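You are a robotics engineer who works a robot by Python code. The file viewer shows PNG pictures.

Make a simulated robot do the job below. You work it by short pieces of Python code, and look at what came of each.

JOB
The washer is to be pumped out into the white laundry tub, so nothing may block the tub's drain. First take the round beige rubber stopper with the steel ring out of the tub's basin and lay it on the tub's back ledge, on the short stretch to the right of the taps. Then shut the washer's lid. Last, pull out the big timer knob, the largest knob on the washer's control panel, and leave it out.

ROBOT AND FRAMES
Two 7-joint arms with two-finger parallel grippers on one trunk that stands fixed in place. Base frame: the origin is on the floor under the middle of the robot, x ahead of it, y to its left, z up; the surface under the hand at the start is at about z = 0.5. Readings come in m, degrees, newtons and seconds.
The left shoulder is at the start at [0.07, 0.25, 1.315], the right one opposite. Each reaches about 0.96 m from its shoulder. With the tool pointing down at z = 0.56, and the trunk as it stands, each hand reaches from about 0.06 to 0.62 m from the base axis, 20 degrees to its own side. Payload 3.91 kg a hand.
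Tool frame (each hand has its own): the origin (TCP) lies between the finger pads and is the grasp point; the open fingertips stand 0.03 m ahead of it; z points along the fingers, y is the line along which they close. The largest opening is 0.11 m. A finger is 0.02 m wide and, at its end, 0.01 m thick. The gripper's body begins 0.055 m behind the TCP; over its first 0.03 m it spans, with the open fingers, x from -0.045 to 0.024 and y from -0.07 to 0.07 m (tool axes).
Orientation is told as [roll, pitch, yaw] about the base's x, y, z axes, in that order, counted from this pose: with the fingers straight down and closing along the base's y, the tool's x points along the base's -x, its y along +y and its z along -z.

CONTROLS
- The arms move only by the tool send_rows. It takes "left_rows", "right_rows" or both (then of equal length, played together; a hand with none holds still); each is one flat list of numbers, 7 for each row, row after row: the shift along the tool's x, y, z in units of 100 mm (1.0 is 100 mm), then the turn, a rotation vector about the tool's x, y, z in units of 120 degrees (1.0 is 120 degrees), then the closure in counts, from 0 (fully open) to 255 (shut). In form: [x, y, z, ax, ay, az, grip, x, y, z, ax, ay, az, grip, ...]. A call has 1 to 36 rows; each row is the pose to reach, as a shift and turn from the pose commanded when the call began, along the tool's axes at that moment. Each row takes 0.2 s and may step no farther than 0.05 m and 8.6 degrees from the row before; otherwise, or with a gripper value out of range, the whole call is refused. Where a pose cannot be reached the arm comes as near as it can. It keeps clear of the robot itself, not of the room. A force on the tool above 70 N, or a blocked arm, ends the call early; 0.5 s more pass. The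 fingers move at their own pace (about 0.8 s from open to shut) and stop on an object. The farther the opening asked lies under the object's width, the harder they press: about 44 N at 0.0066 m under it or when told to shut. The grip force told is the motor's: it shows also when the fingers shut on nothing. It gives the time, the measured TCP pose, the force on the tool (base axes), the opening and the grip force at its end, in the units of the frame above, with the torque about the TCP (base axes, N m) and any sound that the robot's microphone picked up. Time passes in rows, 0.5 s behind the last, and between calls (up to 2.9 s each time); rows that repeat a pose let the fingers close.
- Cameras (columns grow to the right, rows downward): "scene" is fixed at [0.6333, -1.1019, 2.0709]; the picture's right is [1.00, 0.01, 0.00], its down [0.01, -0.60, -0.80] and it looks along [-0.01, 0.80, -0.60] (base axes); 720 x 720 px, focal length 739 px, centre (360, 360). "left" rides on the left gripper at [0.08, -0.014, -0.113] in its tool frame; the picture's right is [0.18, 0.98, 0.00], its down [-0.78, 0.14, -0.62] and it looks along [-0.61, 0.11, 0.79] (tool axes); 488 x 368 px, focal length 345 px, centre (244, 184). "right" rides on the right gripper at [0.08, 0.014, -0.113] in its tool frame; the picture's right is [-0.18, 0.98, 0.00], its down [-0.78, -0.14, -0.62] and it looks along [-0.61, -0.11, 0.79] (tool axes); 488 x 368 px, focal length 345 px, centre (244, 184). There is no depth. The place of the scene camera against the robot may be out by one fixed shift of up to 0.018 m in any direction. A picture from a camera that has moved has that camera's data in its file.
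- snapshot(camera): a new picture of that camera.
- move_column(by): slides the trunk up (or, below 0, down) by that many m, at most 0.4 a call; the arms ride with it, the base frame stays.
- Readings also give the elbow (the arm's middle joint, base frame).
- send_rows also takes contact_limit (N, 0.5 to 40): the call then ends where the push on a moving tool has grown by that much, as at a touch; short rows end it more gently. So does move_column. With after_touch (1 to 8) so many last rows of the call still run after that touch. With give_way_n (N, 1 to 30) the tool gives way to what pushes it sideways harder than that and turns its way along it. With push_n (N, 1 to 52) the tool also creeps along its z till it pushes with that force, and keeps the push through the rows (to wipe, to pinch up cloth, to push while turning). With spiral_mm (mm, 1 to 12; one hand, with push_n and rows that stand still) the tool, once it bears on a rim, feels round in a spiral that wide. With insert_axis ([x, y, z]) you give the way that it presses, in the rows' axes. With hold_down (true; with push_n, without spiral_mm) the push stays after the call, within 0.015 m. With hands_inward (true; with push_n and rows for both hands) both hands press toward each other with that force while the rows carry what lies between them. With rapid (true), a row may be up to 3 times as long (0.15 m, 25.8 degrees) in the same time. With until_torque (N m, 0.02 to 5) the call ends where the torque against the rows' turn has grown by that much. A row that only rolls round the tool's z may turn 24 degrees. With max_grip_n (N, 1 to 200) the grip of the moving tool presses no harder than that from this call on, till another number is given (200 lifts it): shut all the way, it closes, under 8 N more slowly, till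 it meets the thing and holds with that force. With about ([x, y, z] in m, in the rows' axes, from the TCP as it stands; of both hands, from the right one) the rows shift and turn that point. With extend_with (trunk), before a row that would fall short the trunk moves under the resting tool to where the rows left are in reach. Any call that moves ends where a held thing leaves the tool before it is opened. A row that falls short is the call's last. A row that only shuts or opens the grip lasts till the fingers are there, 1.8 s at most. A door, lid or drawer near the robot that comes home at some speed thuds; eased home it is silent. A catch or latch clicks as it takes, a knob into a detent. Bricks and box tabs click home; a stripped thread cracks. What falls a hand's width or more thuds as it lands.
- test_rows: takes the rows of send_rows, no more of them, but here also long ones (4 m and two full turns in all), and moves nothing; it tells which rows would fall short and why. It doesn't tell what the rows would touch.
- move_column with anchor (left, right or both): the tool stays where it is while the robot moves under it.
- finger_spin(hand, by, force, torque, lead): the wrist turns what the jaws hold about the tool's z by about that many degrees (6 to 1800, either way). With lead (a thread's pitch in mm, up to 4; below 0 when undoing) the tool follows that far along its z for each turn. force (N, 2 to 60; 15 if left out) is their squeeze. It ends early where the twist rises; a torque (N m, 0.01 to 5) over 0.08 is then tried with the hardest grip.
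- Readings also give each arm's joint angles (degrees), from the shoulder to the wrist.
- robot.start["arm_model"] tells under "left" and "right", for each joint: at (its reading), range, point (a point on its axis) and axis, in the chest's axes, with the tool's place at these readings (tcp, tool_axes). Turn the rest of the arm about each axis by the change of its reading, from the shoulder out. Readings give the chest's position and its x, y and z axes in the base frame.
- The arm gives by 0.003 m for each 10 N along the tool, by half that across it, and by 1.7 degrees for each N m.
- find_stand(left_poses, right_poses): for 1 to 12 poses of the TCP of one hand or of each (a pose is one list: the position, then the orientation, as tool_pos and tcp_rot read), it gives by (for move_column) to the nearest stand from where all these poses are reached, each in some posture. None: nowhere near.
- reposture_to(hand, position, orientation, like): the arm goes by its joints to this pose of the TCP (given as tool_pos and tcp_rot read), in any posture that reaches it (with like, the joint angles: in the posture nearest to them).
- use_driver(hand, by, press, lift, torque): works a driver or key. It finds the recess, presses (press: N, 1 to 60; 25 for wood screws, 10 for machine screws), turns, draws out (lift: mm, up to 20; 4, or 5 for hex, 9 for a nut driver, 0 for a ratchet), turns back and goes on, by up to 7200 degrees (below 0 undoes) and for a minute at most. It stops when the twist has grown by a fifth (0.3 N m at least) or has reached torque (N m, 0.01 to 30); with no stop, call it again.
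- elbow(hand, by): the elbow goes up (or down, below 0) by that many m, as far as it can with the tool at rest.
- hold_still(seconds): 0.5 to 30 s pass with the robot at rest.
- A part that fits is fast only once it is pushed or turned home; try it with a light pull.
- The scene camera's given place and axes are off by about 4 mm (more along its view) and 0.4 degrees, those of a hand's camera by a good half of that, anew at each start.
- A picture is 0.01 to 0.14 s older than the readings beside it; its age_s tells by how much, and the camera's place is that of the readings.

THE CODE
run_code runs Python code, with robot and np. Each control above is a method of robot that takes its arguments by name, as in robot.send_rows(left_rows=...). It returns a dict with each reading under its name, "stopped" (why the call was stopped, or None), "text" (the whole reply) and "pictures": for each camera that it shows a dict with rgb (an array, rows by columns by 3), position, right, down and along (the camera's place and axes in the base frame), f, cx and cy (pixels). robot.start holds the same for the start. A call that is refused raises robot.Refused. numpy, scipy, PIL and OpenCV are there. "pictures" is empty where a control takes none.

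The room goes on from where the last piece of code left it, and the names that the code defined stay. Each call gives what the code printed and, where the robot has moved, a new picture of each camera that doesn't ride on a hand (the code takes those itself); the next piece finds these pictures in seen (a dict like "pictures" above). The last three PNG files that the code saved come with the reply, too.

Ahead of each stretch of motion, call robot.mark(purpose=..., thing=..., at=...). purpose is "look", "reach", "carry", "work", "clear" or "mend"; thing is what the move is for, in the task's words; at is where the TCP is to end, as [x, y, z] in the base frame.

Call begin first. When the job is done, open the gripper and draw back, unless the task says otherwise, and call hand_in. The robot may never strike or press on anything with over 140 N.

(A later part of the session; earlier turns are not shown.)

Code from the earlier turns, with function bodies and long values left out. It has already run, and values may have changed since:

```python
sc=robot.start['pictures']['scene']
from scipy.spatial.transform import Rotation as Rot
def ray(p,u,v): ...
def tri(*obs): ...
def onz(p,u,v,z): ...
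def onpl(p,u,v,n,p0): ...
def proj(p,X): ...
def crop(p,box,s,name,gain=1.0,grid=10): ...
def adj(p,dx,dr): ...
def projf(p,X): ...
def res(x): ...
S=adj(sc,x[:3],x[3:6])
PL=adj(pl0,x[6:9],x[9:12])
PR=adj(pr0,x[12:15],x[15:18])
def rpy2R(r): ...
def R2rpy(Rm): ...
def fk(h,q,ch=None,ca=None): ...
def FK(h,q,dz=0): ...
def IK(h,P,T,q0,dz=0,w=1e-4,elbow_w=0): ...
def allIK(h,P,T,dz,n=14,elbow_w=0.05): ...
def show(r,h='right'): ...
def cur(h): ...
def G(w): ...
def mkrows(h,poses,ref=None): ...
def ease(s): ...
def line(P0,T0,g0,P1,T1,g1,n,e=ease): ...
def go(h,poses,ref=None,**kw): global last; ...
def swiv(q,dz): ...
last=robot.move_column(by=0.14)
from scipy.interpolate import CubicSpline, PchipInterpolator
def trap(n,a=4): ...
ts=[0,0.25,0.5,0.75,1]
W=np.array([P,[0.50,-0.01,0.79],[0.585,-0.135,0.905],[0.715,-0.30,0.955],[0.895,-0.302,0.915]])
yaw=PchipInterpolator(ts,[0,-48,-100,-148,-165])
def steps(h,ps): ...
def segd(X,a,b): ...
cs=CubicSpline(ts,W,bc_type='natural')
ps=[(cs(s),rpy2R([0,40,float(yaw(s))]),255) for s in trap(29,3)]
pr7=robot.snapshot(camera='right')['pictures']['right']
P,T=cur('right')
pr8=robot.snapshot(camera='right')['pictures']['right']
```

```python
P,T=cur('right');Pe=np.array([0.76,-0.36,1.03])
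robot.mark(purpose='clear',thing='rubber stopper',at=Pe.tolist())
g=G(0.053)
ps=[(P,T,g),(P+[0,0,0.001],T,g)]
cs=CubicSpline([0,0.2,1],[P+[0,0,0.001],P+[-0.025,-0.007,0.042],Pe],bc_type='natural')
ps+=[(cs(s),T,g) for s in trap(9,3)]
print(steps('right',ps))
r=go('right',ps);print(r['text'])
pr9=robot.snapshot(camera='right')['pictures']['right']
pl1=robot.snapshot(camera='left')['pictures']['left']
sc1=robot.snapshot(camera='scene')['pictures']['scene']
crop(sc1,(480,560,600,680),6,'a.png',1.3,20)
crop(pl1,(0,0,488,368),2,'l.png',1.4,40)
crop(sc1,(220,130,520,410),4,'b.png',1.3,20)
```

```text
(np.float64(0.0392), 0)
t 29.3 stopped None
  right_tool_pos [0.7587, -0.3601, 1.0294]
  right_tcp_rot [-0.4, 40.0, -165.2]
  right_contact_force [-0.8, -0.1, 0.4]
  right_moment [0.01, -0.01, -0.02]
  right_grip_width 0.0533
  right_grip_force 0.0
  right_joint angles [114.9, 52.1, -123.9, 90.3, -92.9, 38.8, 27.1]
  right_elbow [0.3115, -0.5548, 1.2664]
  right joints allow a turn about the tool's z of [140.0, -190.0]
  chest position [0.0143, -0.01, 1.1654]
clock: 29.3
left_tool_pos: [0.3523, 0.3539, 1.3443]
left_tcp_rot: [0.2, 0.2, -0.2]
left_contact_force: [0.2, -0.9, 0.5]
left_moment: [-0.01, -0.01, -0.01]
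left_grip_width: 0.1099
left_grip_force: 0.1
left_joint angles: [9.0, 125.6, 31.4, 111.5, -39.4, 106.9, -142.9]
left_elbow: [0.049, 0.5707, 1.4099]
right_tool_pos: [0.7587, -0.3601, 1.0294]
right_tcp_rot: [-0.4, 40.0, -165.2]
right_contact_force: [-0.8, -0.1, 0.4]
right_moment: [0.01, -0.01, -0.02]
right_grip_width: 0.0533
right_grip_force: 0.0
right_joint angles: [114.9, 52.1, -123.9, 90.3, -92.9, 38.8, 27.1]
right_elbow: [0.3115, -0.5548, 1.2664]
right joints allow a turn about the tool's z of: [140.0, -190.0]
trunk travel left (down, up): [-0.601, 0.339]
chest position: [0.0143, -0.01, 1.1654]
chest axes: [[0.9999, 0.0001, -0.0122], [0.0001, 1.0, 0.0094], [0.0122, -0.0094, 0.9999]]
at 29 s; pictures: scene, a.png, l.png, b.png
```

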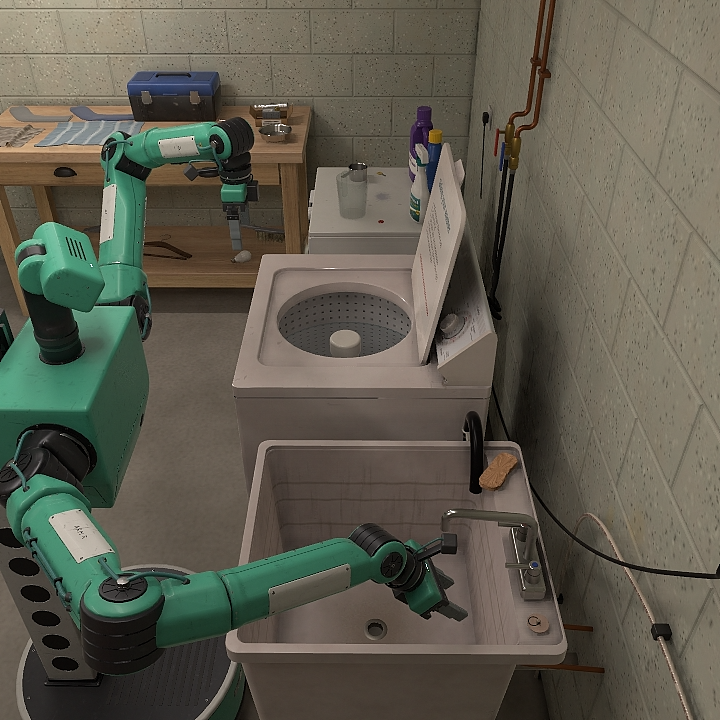

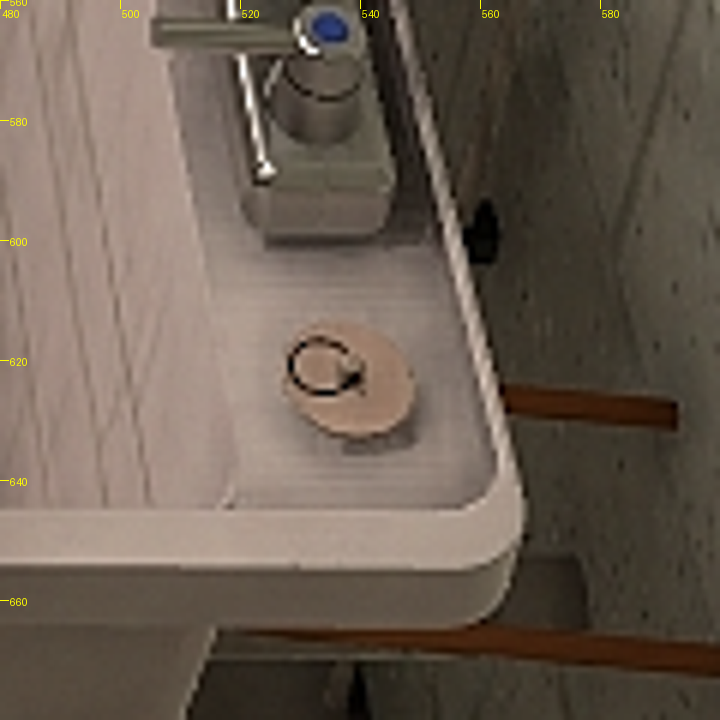

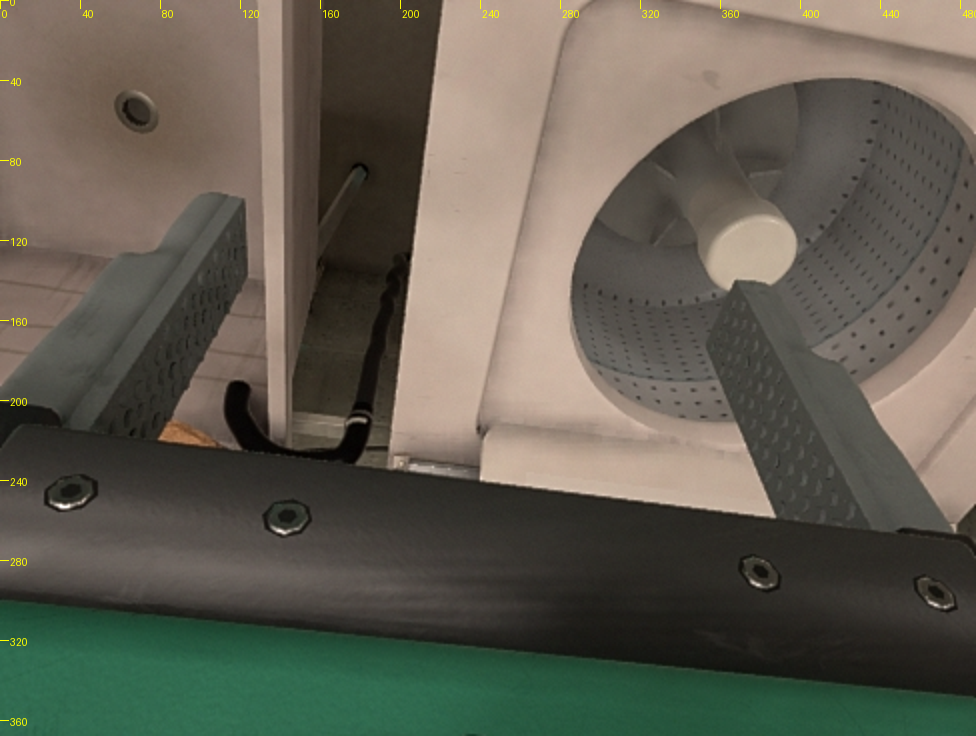

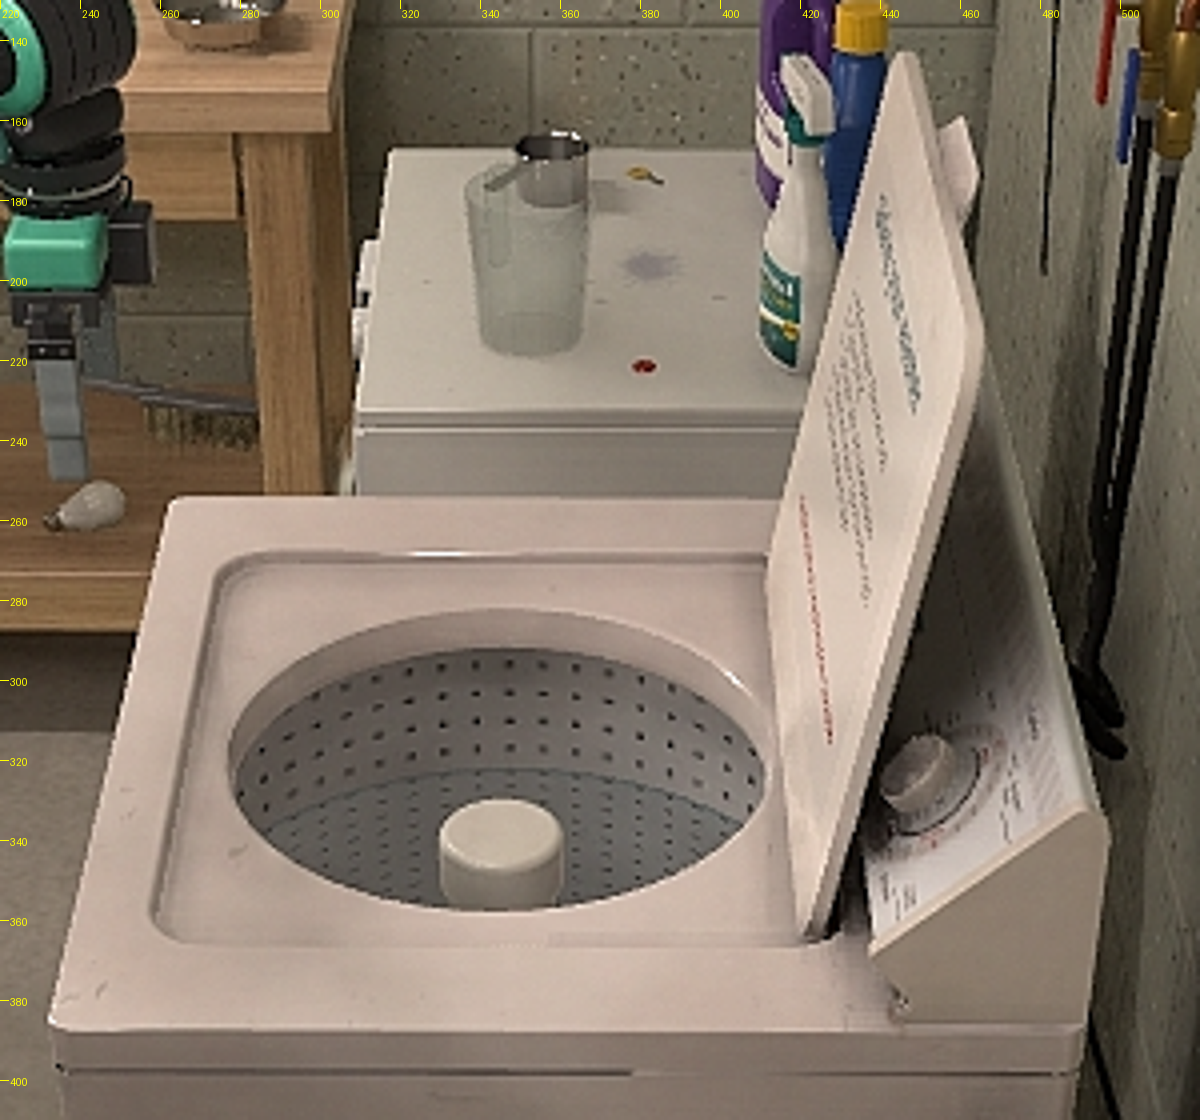

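```python
print('stopper check',proj(S,[0.949,-0.2923,0.851]),' seen 538.2,623')
print('hinge near',tri((S,424,364),(PL,241,173),(pl1,240.5,215),(PR,458,55)))
print('screw',tri((S,445.3,380.5),(PL,206,188.2),(pl1,201,231),(PR,416.6,86)))
for z in(0.915,):
    for n,uv in {'top FR':(232,386),'top FL':(263,254),'rec FR':(256,365.5),'rec FL':(275,268),'rec BL':(411,268),'rec BR':(428,364.5),'top BR':(490,386)}.items(): print(n,onz(S,*uv,z))
    print('rec right edge',[onz(PL,*uv,z) for uv in[(270,15),(242,160)]],[onz(pl1,*uv,z) for uv in[(280,25),(242,195)]])
    print('rec front edge',[onz(PL,*uv,z) for uv in[(420,3),(480,16)]],[onz(pl1,*uv,z) for uv in[(380,4),(480,26)]])
    print('top right edge',[onz(PL,*uv,z) for uv in[(223,2),(203,160)]],[onz(pl1,*uv,z) for uv in[(220,2),(196,210)]])
for y in (0.42,0.43):
    print(y,'lid near edge',[onpl(S,*uv,[0,1,0],[0,y,0]) for uv in[(421,362),(426,362),(440,294),(445,294),(461,222),(465,222),(463,212)]])
for y in (0.92,0.94):
    print(y,'lid far edge',[onpl(S,*uv,[0,1,0],[0,y,0]) for uv in[(411.5,272),(443,146),(446,142.5),(449,145)]])
crop(sc1,(420,135,480,245),10,'a.png',1.2,10)
crop(sc1,(405,295,505,395),10,'b.png',1.4,10)
```

```text
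stopper check [539.3 623.6]  seen 538.2,623
hinge near (array([0.7721, 0.4227, 0.9145]), [0.0011, 0.0022, 0.0016, 0.0006])
screw (array([0.8217, 0.3421, 0.9265]), [0.0016, 0.0012, 0.0014, 0.0011])
top FR [0.2902 0.3275 0.915 ]
top FL [0.2879 1.0085 0.915 ]
rec FR [0.3394 0.4125 0.915 ]
rec FL [0.336  0.9181 0.915 ]
rec BL [0.7614 0.9216 0.915 ]
rec BR [0.7833 0.4208 0.915 ]
top BR [0.9319 0.3334 0.915 ]
rec right edge [array([0.4046, 0.4147, 0.915 ]), array([0.7305, 0.419 , 0.915 ])] [array([0.3876, 0.4145, 0.915 ]), array([0.7171, 0.4149, 0.915 ])]
rec front edge [array([0.3377, 0.6778, 0.915 ]), array([0.3385, 0.7977, 0.915 ])] [array([0.3359, 0.5479, 0.915 ]), array([0.3378, 0.7053, 0.915 ])]
top right edge [array([0.3983, 0.3264, 0.915 ]), array([0.7468, 0.3261, 0.915 ])] [array([0.3728, 0.3237, 0.915 ]), array([0.7745, 0.3259, 0.915 ])]
0.42 lid near edge [array([0.7648, 0.42  , 0.9236]), array([0.7777, 0.42  , 0.9236]), array([0.8008, 0.42  , 1.1285]), array([0.8128, 0.42  , 1.1286]), array([0.8362, 0.42  , 1.3185]), array([0.8452, 0.42  , 1.3186]), array([0.8387, 0.42  , 1.343 ])]
0.43 lid near edge [array([0.7657, 0.43  , 0.9161]), array([0.7787, 0.43  , 0.9162]), array([0.8019, 0.43  , 1.1224]), array([0.814 , 0.43  , 1.1224]), array([0.8375, 0.43  , 1.3137]), array([0.8466, 0.43  , 1.3137]), array([0.84  , 0.43  , 1.3383])]
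0.92 lid far edge [array([0.7635, 0.92  , 0.9016]), array([0.8356, 0.92  , 1.3071]), array([0.8434, 0.92  , 1.3172]), array([0.8523, 0.92  , 1.31  ])]
0.94 lid far edge [array([0.7648, 0.94  , 0.8901]), array([0.8377, 0.94  , 1.2996]), array([0.8455, 0.94  , 1.3098]), array([0.8545, 0.94  , 1.3026])]
at 29 s; pictures: a.png, b.png
```

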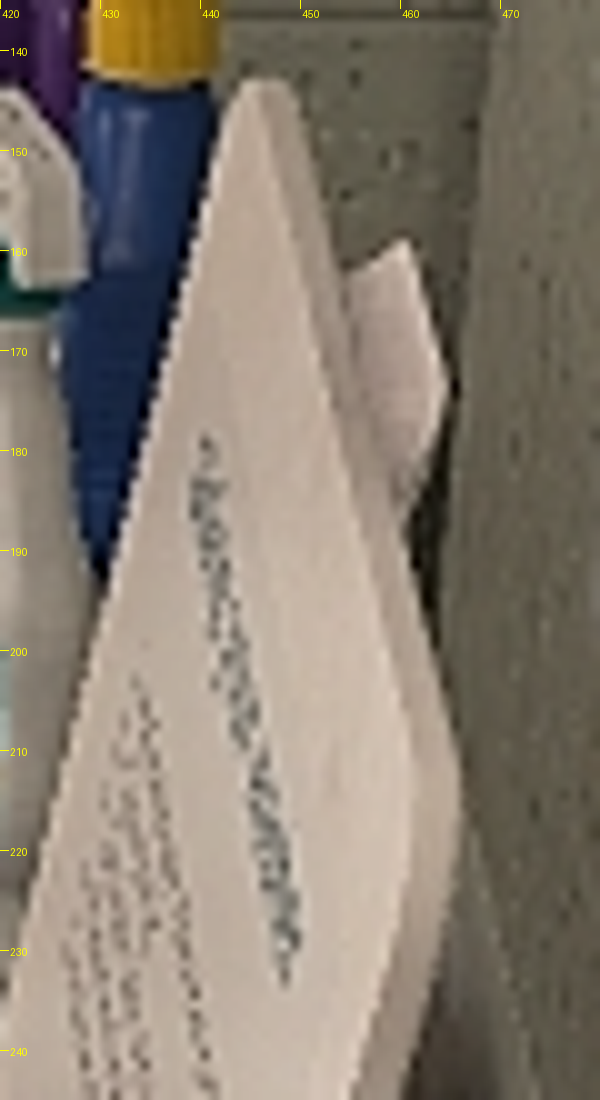

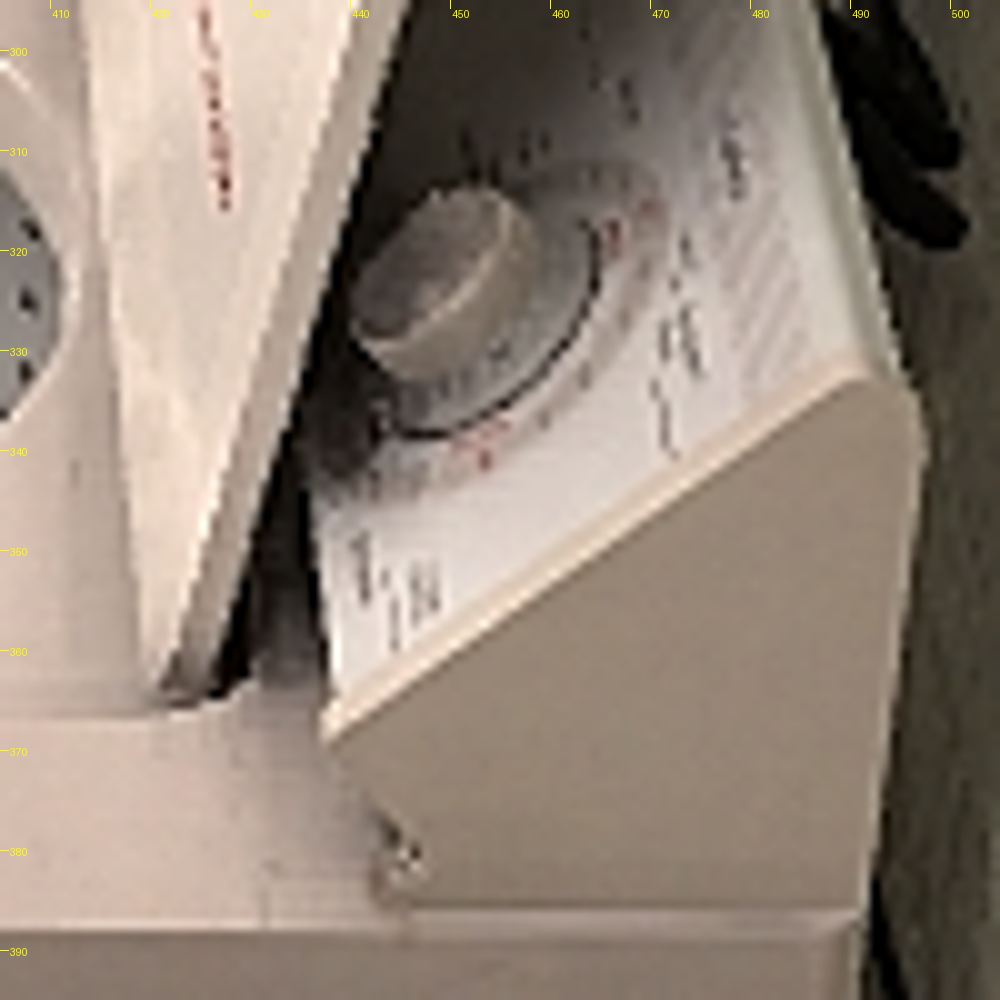

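```python
for y in(0.70,0.713,0.73): print('tab far',onpl(S,460.5,159,[0,1,0],[0,y,0]),onpl(S,454.5,162,[0,1,0],[0,y,0]))
for y in(0.61,0.623,0.64): print('tab near',onpl(S,465,173,[0,1,0],[0,y,0]),onpl(S,460,188,[0,1,0],[0,y,0]))
print('panel',[onpl(S,*uv,[0,1,0],[0,0.335,0]) for uv in[(437.5,369.5),(490,332.5),(497.5,338),(491.5,385.5),(444,385.5)]])
def Tp(p,sg):
    p=np.radians(p);z=np.array([np.cos(p),0,-np.sin(p)]);y=sg*np.array([np.sin(p),0,np.cos(p)]);return np.array([np.cross(y,z),y,z]).T
ql=np.array(last['left_joint angles'])
for sg in(1,-1):
    print('sg',sg,R2rpy(Tp(60,sg)))
    P0,T0=FK('left',ql,0.05)[:2];q=ql.copy()
    path=line(P0,T0,0,[0.80,0.52,1.42],Tp(62,sg),0,12,e=lambda s:s)+[(np.array([0.83,0.52,1.34]),Tp(62,sg),0)]
    for al in range(90,-1,-10):
        a=np.radians(al);path.append((np.array([0.77-0.44*np.cos(a),0.52,0.93+0.42*np.sin(a)]),Tp(np.interp(al,[0,45,100],[55,50,62]),sg),0))
    for i,(p,t,g) in enumerate(path):
        q,e,a,pts=IK('left',p,t,q,0.05,1e-3)
        if i%2==0: print(p.round(2),q.round(0),round(e,3),round(a,1),pts[3].round(2))
```

```text
tab far [0.8594 0.7    1.3558] [0.8448 0.7    1.3479]
tab far [0.861  0.713  1.3507] [0.8464 0.713  1.3427]
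tab far [0.8632 0.73   1.344 ] [0.8484 0.73   1.336 ]
tab near [0.8615 0.61   1.3559] [0.8524 0.61   1.3172]
tab near [0.8633 0.623  1.3506] [0.8541 0.623  1.3115]
tab near [0.8656 0.64   1.3435] [0.8564 0.64   1.3041]
panel [array([0.7986, 0.335 , 0.9645]), array([0.9155, 0.335 , 1.0752]), array([0.9349, 0.335 , 1.0595]), array([0.9358, 0.335 , 0.9154]), array([0.8178, 0.335 , 0.9145])]
sg 1 [ 30.   0. -90.]
[0.39 0.37 1.53] [   4.  125.   32.  109.  -45.  105. -153.] 0.0 0.0 [0.09 0.56 1.61]
[0.47 0.39 1.51] [  -8.  124.   38.  103.  -56.  101. -171.] 0.0 0.0 [0.14 0.56 1.6 ]
[0.54 0.42 1.49] [ -55.  116.   94.  102.  -80.  114. -171.] 0.034 7.2 [0.25 0.59 1.48]
[0.61 0.45 1.47] [ -62.  119.   95.  104.  -90.  108. -171.] 0.09 20.7 [0.27 0.58 1.47]
[0.69 0.48 1.45] [ -16.  146.    0.  109. -105.   25. -171.] 0.089 30.2 [0.2  0.46 1.68]
[0.76 0.51 1.43] [ -34.  146.   -8.   66. -163.  -46. -129.] 0.06 21.4 [0.29 0.46 1.63]
[0.83 0.52 1.34] [ -49.  146.   -2.   56. -163.  -42. -136.] 0.051 16.6 [0.35 0.46 1.57]
[0.69 0.52 1.34] [ -27.  146.  -14.   87. -163.  -26. -141.] 0.029 10.6 [0.26 0.46 1.65]
[0.55 0.52 1.29] [ -10.  146.  -28.  114. -163.  -10. -149.] 0.008 2.6 [0.16 0.47 1.69]
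[0.43 0.52 1.2 ] [   6.  133.  -45.  130. -163.    6. -168.] 0.0 0.0 [0.08 0.54 1.63]
[0.36 0.52 1.07] [   0.  122.  -50.  132. -163.   16. -171.] 0.029 8.9 [0.1  0.58 1.57]
[0.33 0.52 0.93] [ -35.  109.  -26.  120. -163.   22. -171.] 0.044 16.1 [0.17 0.62 1.46]
sg -1 [-30.   0.  90.]
[0.39 0.37 1.53] [   6.  126.   29.  109.  -42.  103. -140.] 0.0 0.0 [0.08 0.56 1.61]
[0.47 0.39 1.51] [  -1.  127.   26.  102.  -46.   93. -133.] 0.0 0.0 [0.11 0.55 1.62]
[0.54 0.42 1.49] [  -9.  129.   24.   94.  -48.   84. -125.] 0.0 0.0 [0.15 0.54 1.62]
[0.61 0.45 1.47] [ -18.  133.   24.   84.  -47.   75. -117.] 0.0 0.0 [0.2  0.53 1.62]
[0.69 0.48 1.45] [ -29.  136.   24.   73.  -45.   68. -109.] 0.0 0.0 [0.25 0.51 1.62]
[0.76 0.51 1.43] [ -40.  141.   25.   58.  -41.   63. -101.] 0.0 0.0 [0.31 0.48 1.6 ]
[0.83 0.52 1.34] [-56. 145.  28.  46. -38.  56. -99.] 0.0 0.0 [0.38 0.46 1.53]
[0.69 0.52 1.34] [-27. 134.   9.  85. -50.  40. -86.] 0.0 0.0 [0.24 0.52 1.6 ]
[0.55 0.52 1.29] [ -2. 134. -20. 114. -60.  20. -79.] 0.0 0.0 [0.12 0.53 1.64]
[0.43 0.52 1.2 ] [ -5. 141. -44. 130. -60. -12. -85.] 0.0 0.0 [0.13 0.5  1.67]
[0.36 0.52 1.07] [ -23.  131.  -50.  132.  -53.  -33. -104.] 0.0 0.0 [0.2  0.55 1.59]
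[0.33 0.52 0.93] [ -44.  108.  -33.  120.  -44.  -34. -125.] 0.0 0.0 [0.18 0.62 1.44]
at 29 s; pictures: none, as the robot has not moved
```

```python
def Tpg(p,g,sg=-1):
    T=Tp(p,sg);return T@Rot.from_rotvec([0,sg*np.radians(g),0]).as_matrix()
print(Tpg(55,25).round(2))
dz=0.12
for sg in(-1,1):
    print('sg',sg,'pre');T=Tpg(55,25,sg);Pp=np.array([0.85,0.655,1.35])-T[:,2]*0.13
    sols=allIK('left',Pp,T,dz,n=12,elbow_w=0)
    print('knob');allIK('left',np.array([0.81,0.455,1.04]),Tp(45,sg),dz,n=8,elbow_w=0)
    print('end');allIK('left',np.array([0.29,0.655,0.95]),Tp(30,sg),dz,n=8,elbow_w=0)
```

```text
[[ 0.24 -0.82  0.52]
 [-0.91  0.    0.42]
 [-0.35 -0.57 -0.74]]
sg -1 pre
   [  84.   51.  -50.   64. -139.   86.  -82.] elbow [0.354 0.537 1.419] wrist [0.684 0.52  1.588]
   [ 79.  47. -38.  64.  33. -90.  94.] elbow [0.367 0.522 1.395] wrist [0.684 0.52  1.588]
   [  72.   19.   17.   64.  162.   93. -117.] elbow [0.452 0.374 1.338] wrist [0.684 0.52  1.588]
   [ 71.  27.   4.  64.  -4. -95.  72.] elbow [0.43  0.421 1.336] wrist [0.684 0.52  1.588]
   [ 109.   55.  -97.   64. -115.   73.  -72.] elbow [0.322 0.554 1.513] wrist [0.684 0.52  1.587]
   [ 95.  -4.  72.  64. -71. -69.  38.] elbow [0.487 0.228 1.47 ] wrist [0.684 0.52  1.587]
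   [ 80.   6.  41.  64. -43. -85.  49.] elbow [0.48  0.294 1.376] wrist [0.684 0.52  1.588]
   [  73.   40.  -21.   64. -161.   93.  -94.] elbow [0.39  0.491 1.363] wrist [0.684 0.52  1.588]
   [ 132.    8.  144.   64.   21.   30. -119.] elbow [0.396 0.306 1.683] wrist [0.684 0.52  1.588]
   [ 117.   54. -112.   64. -108.   68.  -70.] elbow [0.317 0.549 1.542] wrist [0.684 0.52  1.587]
knob
   [  45.   42.  -46.   63. -133.   39.  -75.] elbow [0.312 0.499 1.23 ] wrist [0.676 0.455 1.174]
   [ 61.  48. -80.  63.  56. -28. 121.] elbow [0.335 0.524 1.304] wrist [0.676 0.455 1.174]
   [ 37.   8.  23.  63.  13. -59.  62.] elbow [0.339 0.306 1.131] wrist [0.676 0.455 1.174]
   [  92.   38. -146.   63.   31.   -6. -170.] elbow [0.41  0.477 1.431] wrist [0.676 0.455 1.174]
   [ 64. -11.  84.  63. -23. -56.  20.] elbow [0.442 0.18  1.257] wrist [0.676 0.455 1.174]
end
   [ -35.   19.   48.   90.  -83.   47. -165.] elbow [-0.117  0.387  1.126] wrist [0.126 0.655 1.045]
   [  0.  89. -84.  90. -90. -55. -91.] elbow [0.09  0.638 1.413] wrist [0.125 0.655 1.045]
   [  18.   89. -102.   90.  -89.  -55.  -91.] elbow [0.092 0.638 1.414] wrist [0.125 0.655 1.045]
   [ -5.   4.  79.  90.  66. -82.   9.] elbow [0.052 0.292 1.041] wrist [0.125 0.655 1.045]
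   [  28.    7.  112.   90.   29. -108.  -14.] elbow [0.26  0.312 1.082] wrist [0.125 0.655 1.045]
   [-25.  89. -58.  90. -90. -54. -91.] elbow [0.087 0.638 1.413] wrist [0.125 0.655 1.045]
sg 1 pre
   [  79.   48.  -39.   64. -146.   89.   94.] elbow [0.365 0.525 1.398] wrist [0.684 0.52  1.588]
   [ 108.   55.  -95.   64. -116.   73.  108.] elbow [0.323 0.554 1.508] wrist [0.684 0.52  1.588]
   [ 72.  20.  16.  64. 163.  94.  64.] elbow [0.45  0.378 1.337] wrist [0.684 0.52  1.588]
   [ 77.  45. -33.  64.  29. -91. -88.] elbow [0.373 0.516 1.386] wrist [0.684 0.52  1.588]
   [  80.    6.   41.   64.  -43.  -85. -131.] elbow [0.481 0.291 1.378] wrist [0.684 0.52  1.588]
   [  73.   17.   20.   64.  -21.  -93. -119.] elbow [0.456 0.363 1.34 ] wrist [0.684 0.52  1.588]
   [125.   1. 128.  64.  50.  36.  46.] elbow [0.426 0.261 1.651] wrist [0.684 0.52  1.588]
   [-48. 134.  36.  64.  92. -55. -68.] elbow [0.314 0.518 1.613] wrist [0.684 0.52  1.588]
knob
   [  36.   29.  -14.   63. -146.   50.   87.] elbow [0.306 0.43  1.16 ] wrist [0.676 0.455 1.174]
   [  67.   48.  -90.   63. -122.   25.  125.] elbow [0.344 0.525 1.325] wrist [0.676 0.455 1.174]
   [ 87.  -4. 131.  63. -46. -41. 171.] elbow [0.487 0.225 1.395] wrist [0.676 0.455 1.174]
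   [ 39.  36. -28.  63.  40. -45. -85.] elbow [0.306 0.466 1.189] wrist [0.676 0.455 1.174]
   [  45.   -3.   46.   63.   -1.  -60. -135.] elbow [0.378 0.235 1.159] wrist [0.676 0.455 1.174]
end
   [-47.  32.  35.  90. -58.  30.   5.] elbow [-0.148  0.462  1.203] wrist [0.126 0.655 1.045]
   [ 131.  146. -146.   90.  -53.   28.    3.] elbow [-0.149  0.473  1.215] wrist [0.126 0.657 1.047]
   [-53.  39.  29.  90. 143. -23. 171.] elbow [-0.146  0.5    1.244] wrist [0.125 0.655 1.045]
   [  48.   20.  133.   90.   -4. -114.  139.] elbow [0.351 0.392 1.176] wrist [0.125 0.655 1.045]
   [ 11.  89. -95.  90.  90.  55. -91.] elbow [0.091 0.638 1.414] wrist [0.125 0.655 1.045]
   [ -20.   10.   63.   90.   80.  -65. -166.] elbow [-0.044  0.326  1.069] wrist [0.125 0.655 1.045]
at 29 s; pictures: none, as the robot has not moved
```

```python
dz=0.12
Tpre=Tpg(52,22,-1);Ppre=np.array([0.85,0.655,1.35])-Tpre[:,2]*0.13
q1,e,a,pts=IK('left',Ppre,Tpre,np.array([112,55,-102,64,-112,70,-70.]),dz);print(q1.round(1),Ppre,R2rpy(Tpre))
for s_ in np.linspace(0,1,11):
    p,t,pts=FK('left',ql+(q1-ql)*s_,dz);print(p.round(3),t[:,2].round(2),pts[3].round(3),pts[5].round(3))
```

```text
[ 111.5   57.9 -101.5   66.2 -111.1   67.8  -71.1] [0.77579192 0.60630114 1.44498201] [-40.11895259 -17.16917226 103.96845979]
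[0.355 0.353 1.612] [-0.  0. -1.] [0.071 0.555 1.68 ] [0.356 0.352 1.802]
[0.378 0.43  1.606] [ 0.15 -0.11 -0.98] [0.043 0.584 1.633] [0.35  0.451 1.793]
[0.402 0.503 1.583] [ 0.28 -0.18 -0.94] [0.033 0.607 1.582] [0.349 0.538 1.762]
[0.431 0.564 1.543] [ 0.37 -0.22 -0.9 ] [0.039 0.624 1.531] [0.361 0.607 1.714]
[0.47  0.607 1.493] [ 0.42 -0.24 -0.87] [0.061 0.634 1.487] [0.389 0.651 1.66 ]
[0.518 0.629 1.444] [ 0.45 -0.22 -0.86] [0.096 0.638 1.454] [0.432 0.671 1.608]
[0.573 0.633 1.403] [ 0.47 -0.18 -0.87] [0.14  0.635 1.435] [0.484 0.666 1.567]
[0.63  0.625 1.377] [ 0.47 -0.1  -0.88] [0.188 0.626 1.431] [0.54  0.644 1.544]
[0.686 0.614 1.373] [ 0.49  0.03 -0.87] [0.234 0.611 1.445] [0.593 0.609 1.539]
[0.736 0.607 1.395] [ 0.52  0.19 -0.83] [0.274 0.591 1.474] [0.636 0.571 1.552]
[0.776 0.606 1.445] [ 0.57  0.37 -0.73] [0.304 0.566 1.516] [0.667 0.535 1.584]
at 29 s; pictures: none, as the robot has not moved
```

```python
robot.mark(purpose='reach',thing="washer's lid",at=[0.845,0.655,1.35])
last=robot.move_column(by=0.27)
last=robot.reposture_to(hand='left',position=Ppre.tolist(),orientation=R2rpy(Tpre).tolist(),like=q1.round(1).tolist());show(last,'left')
pl2=robot.snapshot(camera='left')['pictures']['left']
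crop(pl2,(0,0,488,368),2,'l.png',1.3,40)
print([proj(pl2,X) for X in([0.861,0.713,1.3507],[0.8633,0.623,1.3506],[0.843,0.9,1.336])])
```

```text
t 38.5 stopped None
  left_tool_pos [0.7746, 0.6052, 1.4447]
  left_tcp_rot [-40.1, -17.1, 103.8]
  left_contact_force [0.6, -0.2, -0.4]
  left_moment [-0.01, 0.05, -0.01]
  left_grip_width 0.1099
  left_grip_force 0.1
  left_joint angles [109.7, 58.2, -98.6, 66.3, -112.2, 68.5, -71.7]
  left_elbow [0.2865, 0.5807, 1.5126]
  chest position [0.0192, -0.0128, 1.4367]
[array([222.5, 109.8]), array([235.7,  11.2]), array([224.4, 207.7])]
at 39 s; pictures: scene, l.png
```

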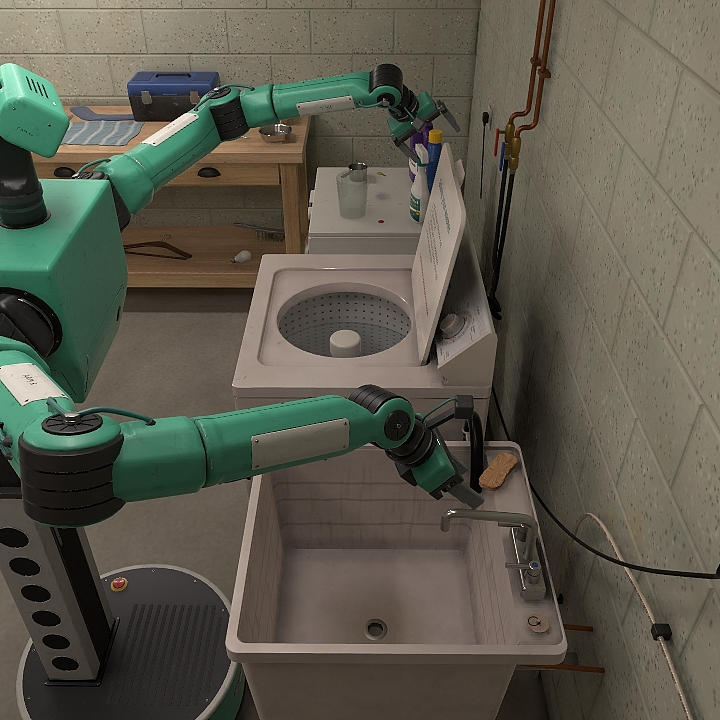

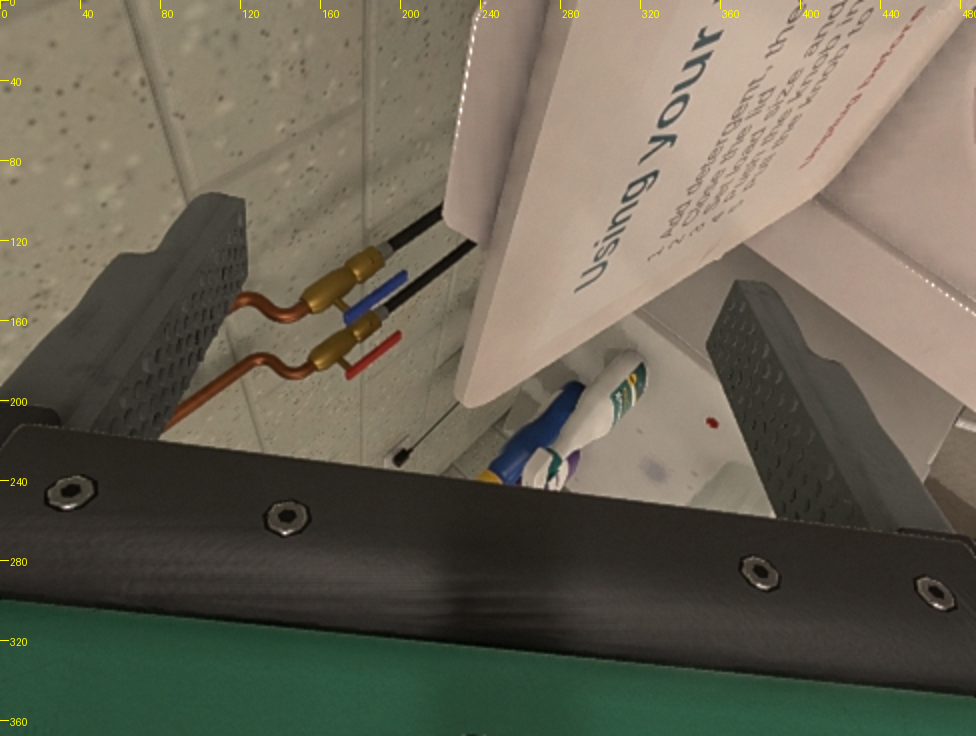

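```python
crop(pl2,(200,0,310,140),8,'l.png',1.5,10)
# average several scene shots for less grain
acc=np.mean([robot.snapshot(camera='scene')['pictures']['scene']['rgb'].astype(float) for i in range(6)],axis=0)
sca=dict(sc);sca['rgb']=acc
crop(sca,(440,150,475,200),20,'a.png',1.3,5)
print(tri((S,460.5,159),(pl2,221.5,107)),tri((S,465,173),(pl2,236.5,9)))
print('far corner',tri((S,446,142.7),(pl2,231,199)))
for y in(0.65,0.7,0.8): print(y,[onpl(pl2,*uv,[0,1,0],[0,y,0]) for uv in []])
for x in(0.835,0.838,0.841):print('under edge',[onpl(pl2,*uv,[1,0,0],[x,0,0]) for uv in[(284,2),(250,120),(232.5,188)]],[onpl(S,*uv,[1,0,0],[x,0,0]) for uv in[(447,148),(460.5,206)]])
```

```text
(array([0.8604, 0.7072, 1.3531]), [0.0002, 0.0002]) (array([0.8628, 0.621 , 1.3512]), [0.0003, 0.0003])
far corner (array([0.8376, 0.8677, 1.3356]), [0.0004, 0.0004])
0.65 []
0.7 []
0.8 []
under edge [array([0.835 , 0.6036, 1.3442]), array([0.835 , 0.7061, 1.3461]), array([0.835 , 0.8257, 1.3436])] [array([0.835 , 0.8073, 1.3438]), array([0.835 , 0.4428, 1.3469])]
under edge [array([0.838 , 0.6072, 1.3389]), array([0.838 , 0.713 , 1.3408]), array([0.838 , 0.8364, 1.3382])] [array([0.838 , 0.8349, 1.3334]), array([0.838 , 0.4651, 1.3365])]
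under edge [array([0.841 , 0.6108, 1.3335]), array([0.841 , 0.7199, 1.3355]), array([0.841 , 0.8471, 1.3328])] [array([0.841 , 0.8625, 1.323 ]), array([0.841 , 0.4875, 1.3262])]
at 39 s; pictures: l.png, a.png
```

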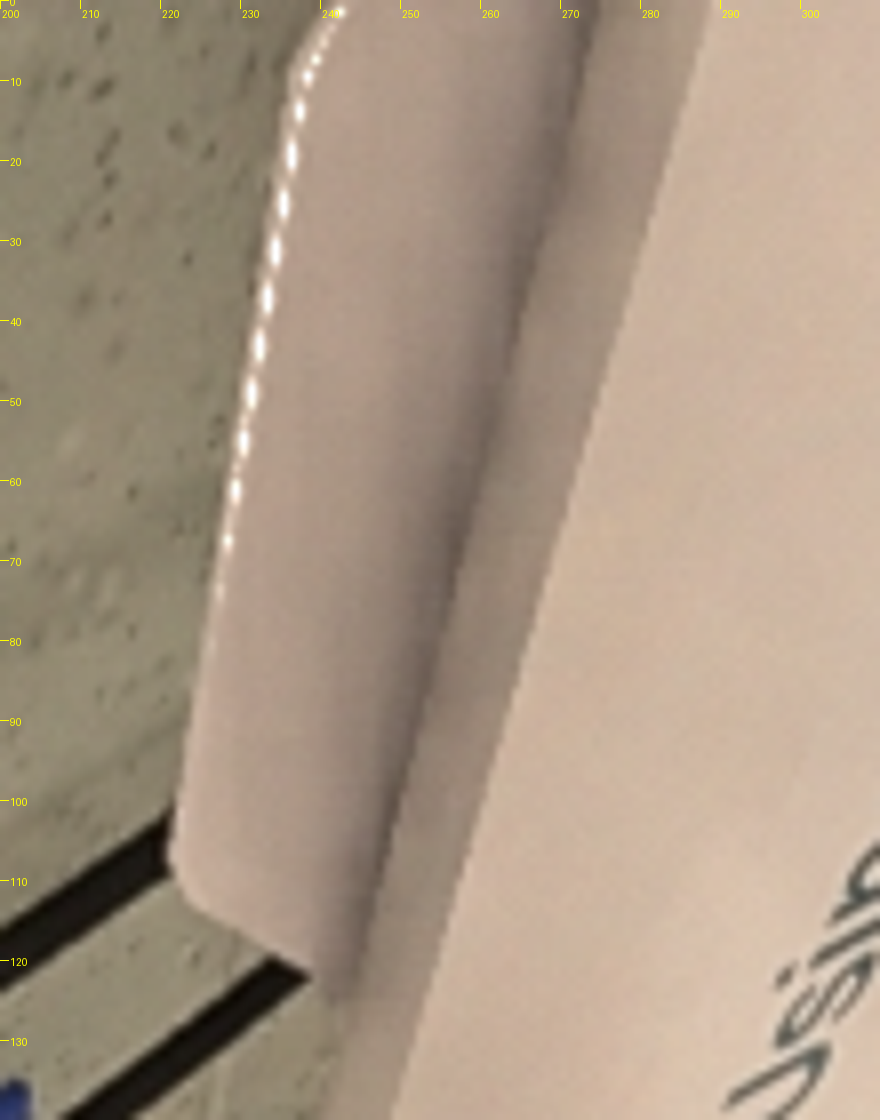

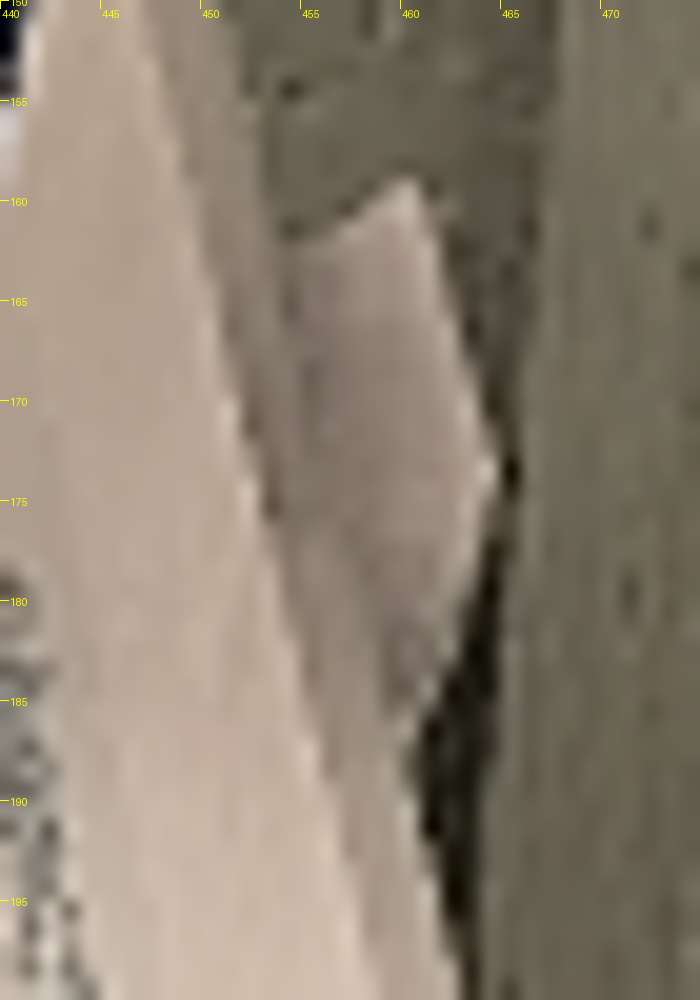

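```python
H=np.array([0.7707,0.914]);PIT=57;GAM=22
Tl=Tpg(PIT,GAM,-1)
def lidpt(al,x,n):  # x: in from the edge, n: out of the lid's top
    a=np.radians(al);return H+(0.4311-x)*np.array([-np.cos(a),np.sin(a)])+n*np.array([np.sin(a),np.cos(a)])
pp=np.radians(PIT);dv=np.array([np.cos(pp),-np.sin(pp)]);cv=np.array([np.sin(pp),np.cos(pp)])
lead=0.03*np.cos(np.radians(GAM))+0.01*np.sin(np.radians(GAM))
def tcp_from_Q(Q,w):
    X=Q-lead*dv+w/2*cv;return np.array([X[0],0.653,X[1]])
def lidhold(al,xq=0.031):
    if al>=PIT: Q=lidpt(al,xq,-0.009)
    else: Q=lidpt(al,0,-0.009)+xq*dv
    B=lidpt(al,-0.016,0.0137)
    w=max((B-Q)@cv+0.005,0.042)
    return Q,w,(Q-B)@dv
for al in(100,95,90,80,70,57,40,20,10,5):
    Q,w,ov=lidhold(al);U=Q+w*cv;a=np.radians(al)
    print(al,Q.round(3),round(w,3),round(ov,3),tcp_from_Q(Q,w).round(3),'upper tip over lid',((U-H)@[np.sin(a),np.cos(a)]).round(3))
P,T=cur('left')
Q,w,_=lidhold(99.6);Pg=tcp_from_Q(Q,w)
test=[(Pg,Tl,100)]+[(tcp_from_Q(*lidhold(al)[:2]),Tl,100) for al in range(95,4,-5)]+[(tcp_from_Q(np.array([0.32,0.923]),0.05),Tl,100)]
print(robot.test_rows(left_rows=mkrows('left',test))['text'])
q=np.array(last['left_joint angles'])
for p,t,g in test[::2]:
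    q,e,a,pts=IK('left',p,t,q,0.12,1e-3);print(q.round(0),round(e,3),pts[3].round(2))
```

```text
100 [0.831 1.31 ] 0.054 0.019 [0.837 0.653 1.351] upper tip over lid 0.03
95 [0.797 1.313] 0.052 0.023 [0.801 0.653 1.354] upper tip over lid 0.032
90 [0.762 1.314] 0.05 0.027 [0.765 0.653 1.354] upper tip over lid 0.033
80 [0.692 1.306] 0.044 0.034 [0.694 0.653 1.345] upper tip over lid 0.032
70 [0.625 1.287] 0.042 0.041 [0.626 0.653 1.325] upper tip over lid 0.032
57 [0.545 1.245] 0.042 0.047 [0.546 0.653 1.283] upper tip over lid 0.033
40 [0.452 1.158] 0.042 0.053 [0.452 0.653 1.196] upper tip over lid 0.022
20 [0.379 1.027] 0.042 0.057 [0.38  0.653 1.065] upper tip over lid 0.006
10 [0.361 0.954] 0.042 0.059 [0.362 0.653 0.992] upper tip over lid -0.003
5 [0.357 0.917] 0.042 0.059 [0.358 0.653 0.955] upper tip over lid -0.008
left hand would fall short: row 19, 20, 21 (row 19: joint 3, 5 at its end (1 is at the shoulder); short by 0.024 m and 0.0 degrees; another posture of the arm reaches the last pose; with extend_with the robot looks for a place from which the rows are in reach)
[  99.   47.  -97.   40. -106.   60.  -85.] 0.0 [0.37 0.52 1.48]
[ 102.   60.  -98.   63. -111.   64.  -76.] 0.0 [0.3  0.58 1.48]
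[ 103.   72.  -98.   80. -115.   67.  -71.] 0.0 [0.23 0.61 1.47]
[ 103.   82.  -99.   93. -118.   67.  -67.] 0.0 [0.16 0.63 1.45]
[ 102.   91. -100.  103. -121.   66.  -65.] 0.0 [0.1  0.64 1.44]
[  99.  100. -103.  111. -125.   61.  -62.] 0.0 [0.04 0.64 1.43]
[  96.  106. -109.  116. -132.   54.  -58.] 0.0 [-0.    0.63  1.42]
[  95.  109. -119.  117. -141.   47.  -52.] 0.0 [-0.03  0.62  1.42]
[  98.  109. -133.  114. -154.   40.  -41.] 0.0 [-0.03  0.62  1.41]
[ 102.  105. -146.  108. -163.   34.  -30.] 0.011 [0.   0.63 1.41]
[  99.  108. -146.  107. -163.   30.  -32.] 0.024 [-0.02  0.62  1.41]
at 39 s; pictures: scene
```

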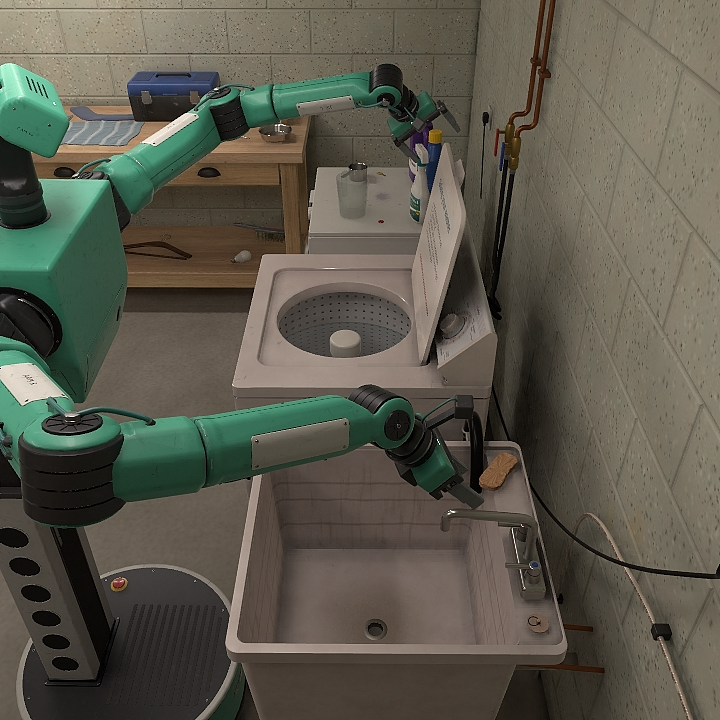

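```python
def frame(p,g):
    pp=np.radians(p);return np.array([np.cos(pp),-np.sin(pp)]),np.array([np.sin(pp),np.cos(pp)]),0.03*np.cos(np.radians(g))+0.01*abs(np.sin(np.radians(g)))
def poseQ(Q,w,p,g,y=0.664):
    d,c,ld=frame(p,g);X=Q-ld*d+w/2*c
    return (np.array([X[0],y-0.02*np.sin(np.radians(g))-0.003,X[1]]),Tpg(p,g,-1),G(w))
def holdpose(al,p,g,xq=0.031,wmin=0.044):
    d,c,ld=frame(p,g)
    Q=lidpt(al,xq,-0.009) if al>=p else lidpt(al,0,-0.009)+xq*d
    w=max((lidpt(al,-0.016,0.0137)-Q)@c+0.005,wmin)
    return poseQ(Q,w,p,g)
for pe in(45,57,65):
  for ge in(35,22,0,-15):
    test=[holdpose(al,np.interp(al,[0,80],[pe,57]),np.interp(al,[0,80],[ge,22])) for al in range(100,4,-5)]+[poseQ(np.array([0.31,0.923]),0.05,pe,ge)]
    q=np.array(last['left_joint angles'])
    for p,t,g in test: q,e,a,pts=IK('left',p,t,q,0.12,1e-3)
    print(pe,ge,q.round(0),round(e,3),robot.test_rows(left_rows=mkrows('left',test))['text'][:130])
```

```text
45 35 [ 131.  146. -146.  108. -163.   33.  -73.] 0.038 left hand would fall short: row 16, 17, 18, 19, 20, 21 (row 16: joint 3, 5 at its end (1 is at the shoulder); short by 0.006 m and
45 22 [ 130.  146. -146.  106. -147.   27.  -88.] 0.016 every row is in reach
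45 0 [  78.  100. -144.   95. -101.  -22.  -87.] 0.0 every row is in reach
45 -15 [ 139.  142. -140.   85.  -77.   55. -153.] 0.0 every row is in reach
57 35 [  98.  104. -146.  110. -163.   46.  -26.] 0.037 left hand would fall short: row 18, 19, 20, 21 (row 18: joint 3, 5 at its end (1 is at the shoulder); short by 0.039 m and 1.0 deg
57 22 [ 100.  111. -146.  108. -163.   29.  -35.] 0.025 every row is in reach
57 0 [  77.  101. -136.   97. -125.   -2.  -63.] 0.0 every row is in reach
57 -15 [  94.  104. -146.   88.  -20.   25. -171.] 0.006 every row is in reach
65 35 [  91.   93. -146.  108. -163.   52.  -18.] 0.018 left hand would fall short: row 19, 20, 21 (row 19: joint 3, 5 at its end (1 is at the shoulder); short by 0.03 m and 1.0 degrees;
65 22 [  93.  101. -146.  107. -163.   34.  -27.] 0.007 every row is in reach
65 0 [  88.  102. -140.   97.  -93.   13.  -96.] 0.0 every row is in reach
65 -15 [  89.   99. -142.   87.  -30.   27. -157.] 0.0 every row is in reach
at 39 s; pictures: scene
```

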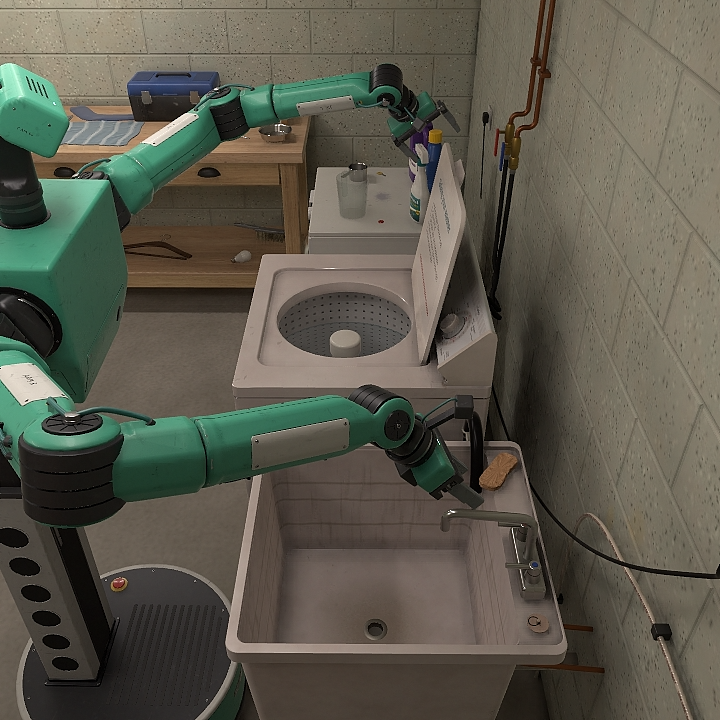

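```python
Pg,Tg,gg=holdpose(99.6,57,22)
robot.mark(purpose='reach',thing="washer's lid",at=Pg.round(3).tolist())
P,T=cur('left')
ps=line(P,T,0,Pg,Tg,G(0.066),7)
r=go('left',ps,max_grip_n=10)
pl3=robot.snapshot(camera='left')['pictures']['left'];sc2=robot.snapshot(camera='scene')['pictures']['scene']
crop(pl3,(0,0,488,368),2,'l.png',1.3,40);crop(sc2,(390,100,490,230),8,'a.png',1.3,10);print(Pg)
```

```text
t 40.4 stopped None
  left_tool_pos [0.8348, 0.6533, 1.3502]
  left_tcp_rot [-34.9, -18.3, 102.6]
  left_contact_force [-0.5, 0.1, 0.0]
  left_moment [-0.02, 0.02, -0.01]
  left_grip_width 0.0859
  left_grip_force 0.1
  left_joint angles [98.5, 46.7, -97.3, 39.5, -105.8, 59.7, -85.6]
  left_elbow [0.3551, 0.5291, 1.4775]
  left joints allow a turn about the tool's z of [80.0, -260.0]
  chest position [0.0198, -0.0128, 1.4365]
[0.83380445 0.65350787 1.35104294]
at 41 s; pictures: scene, l.png, a.png
```

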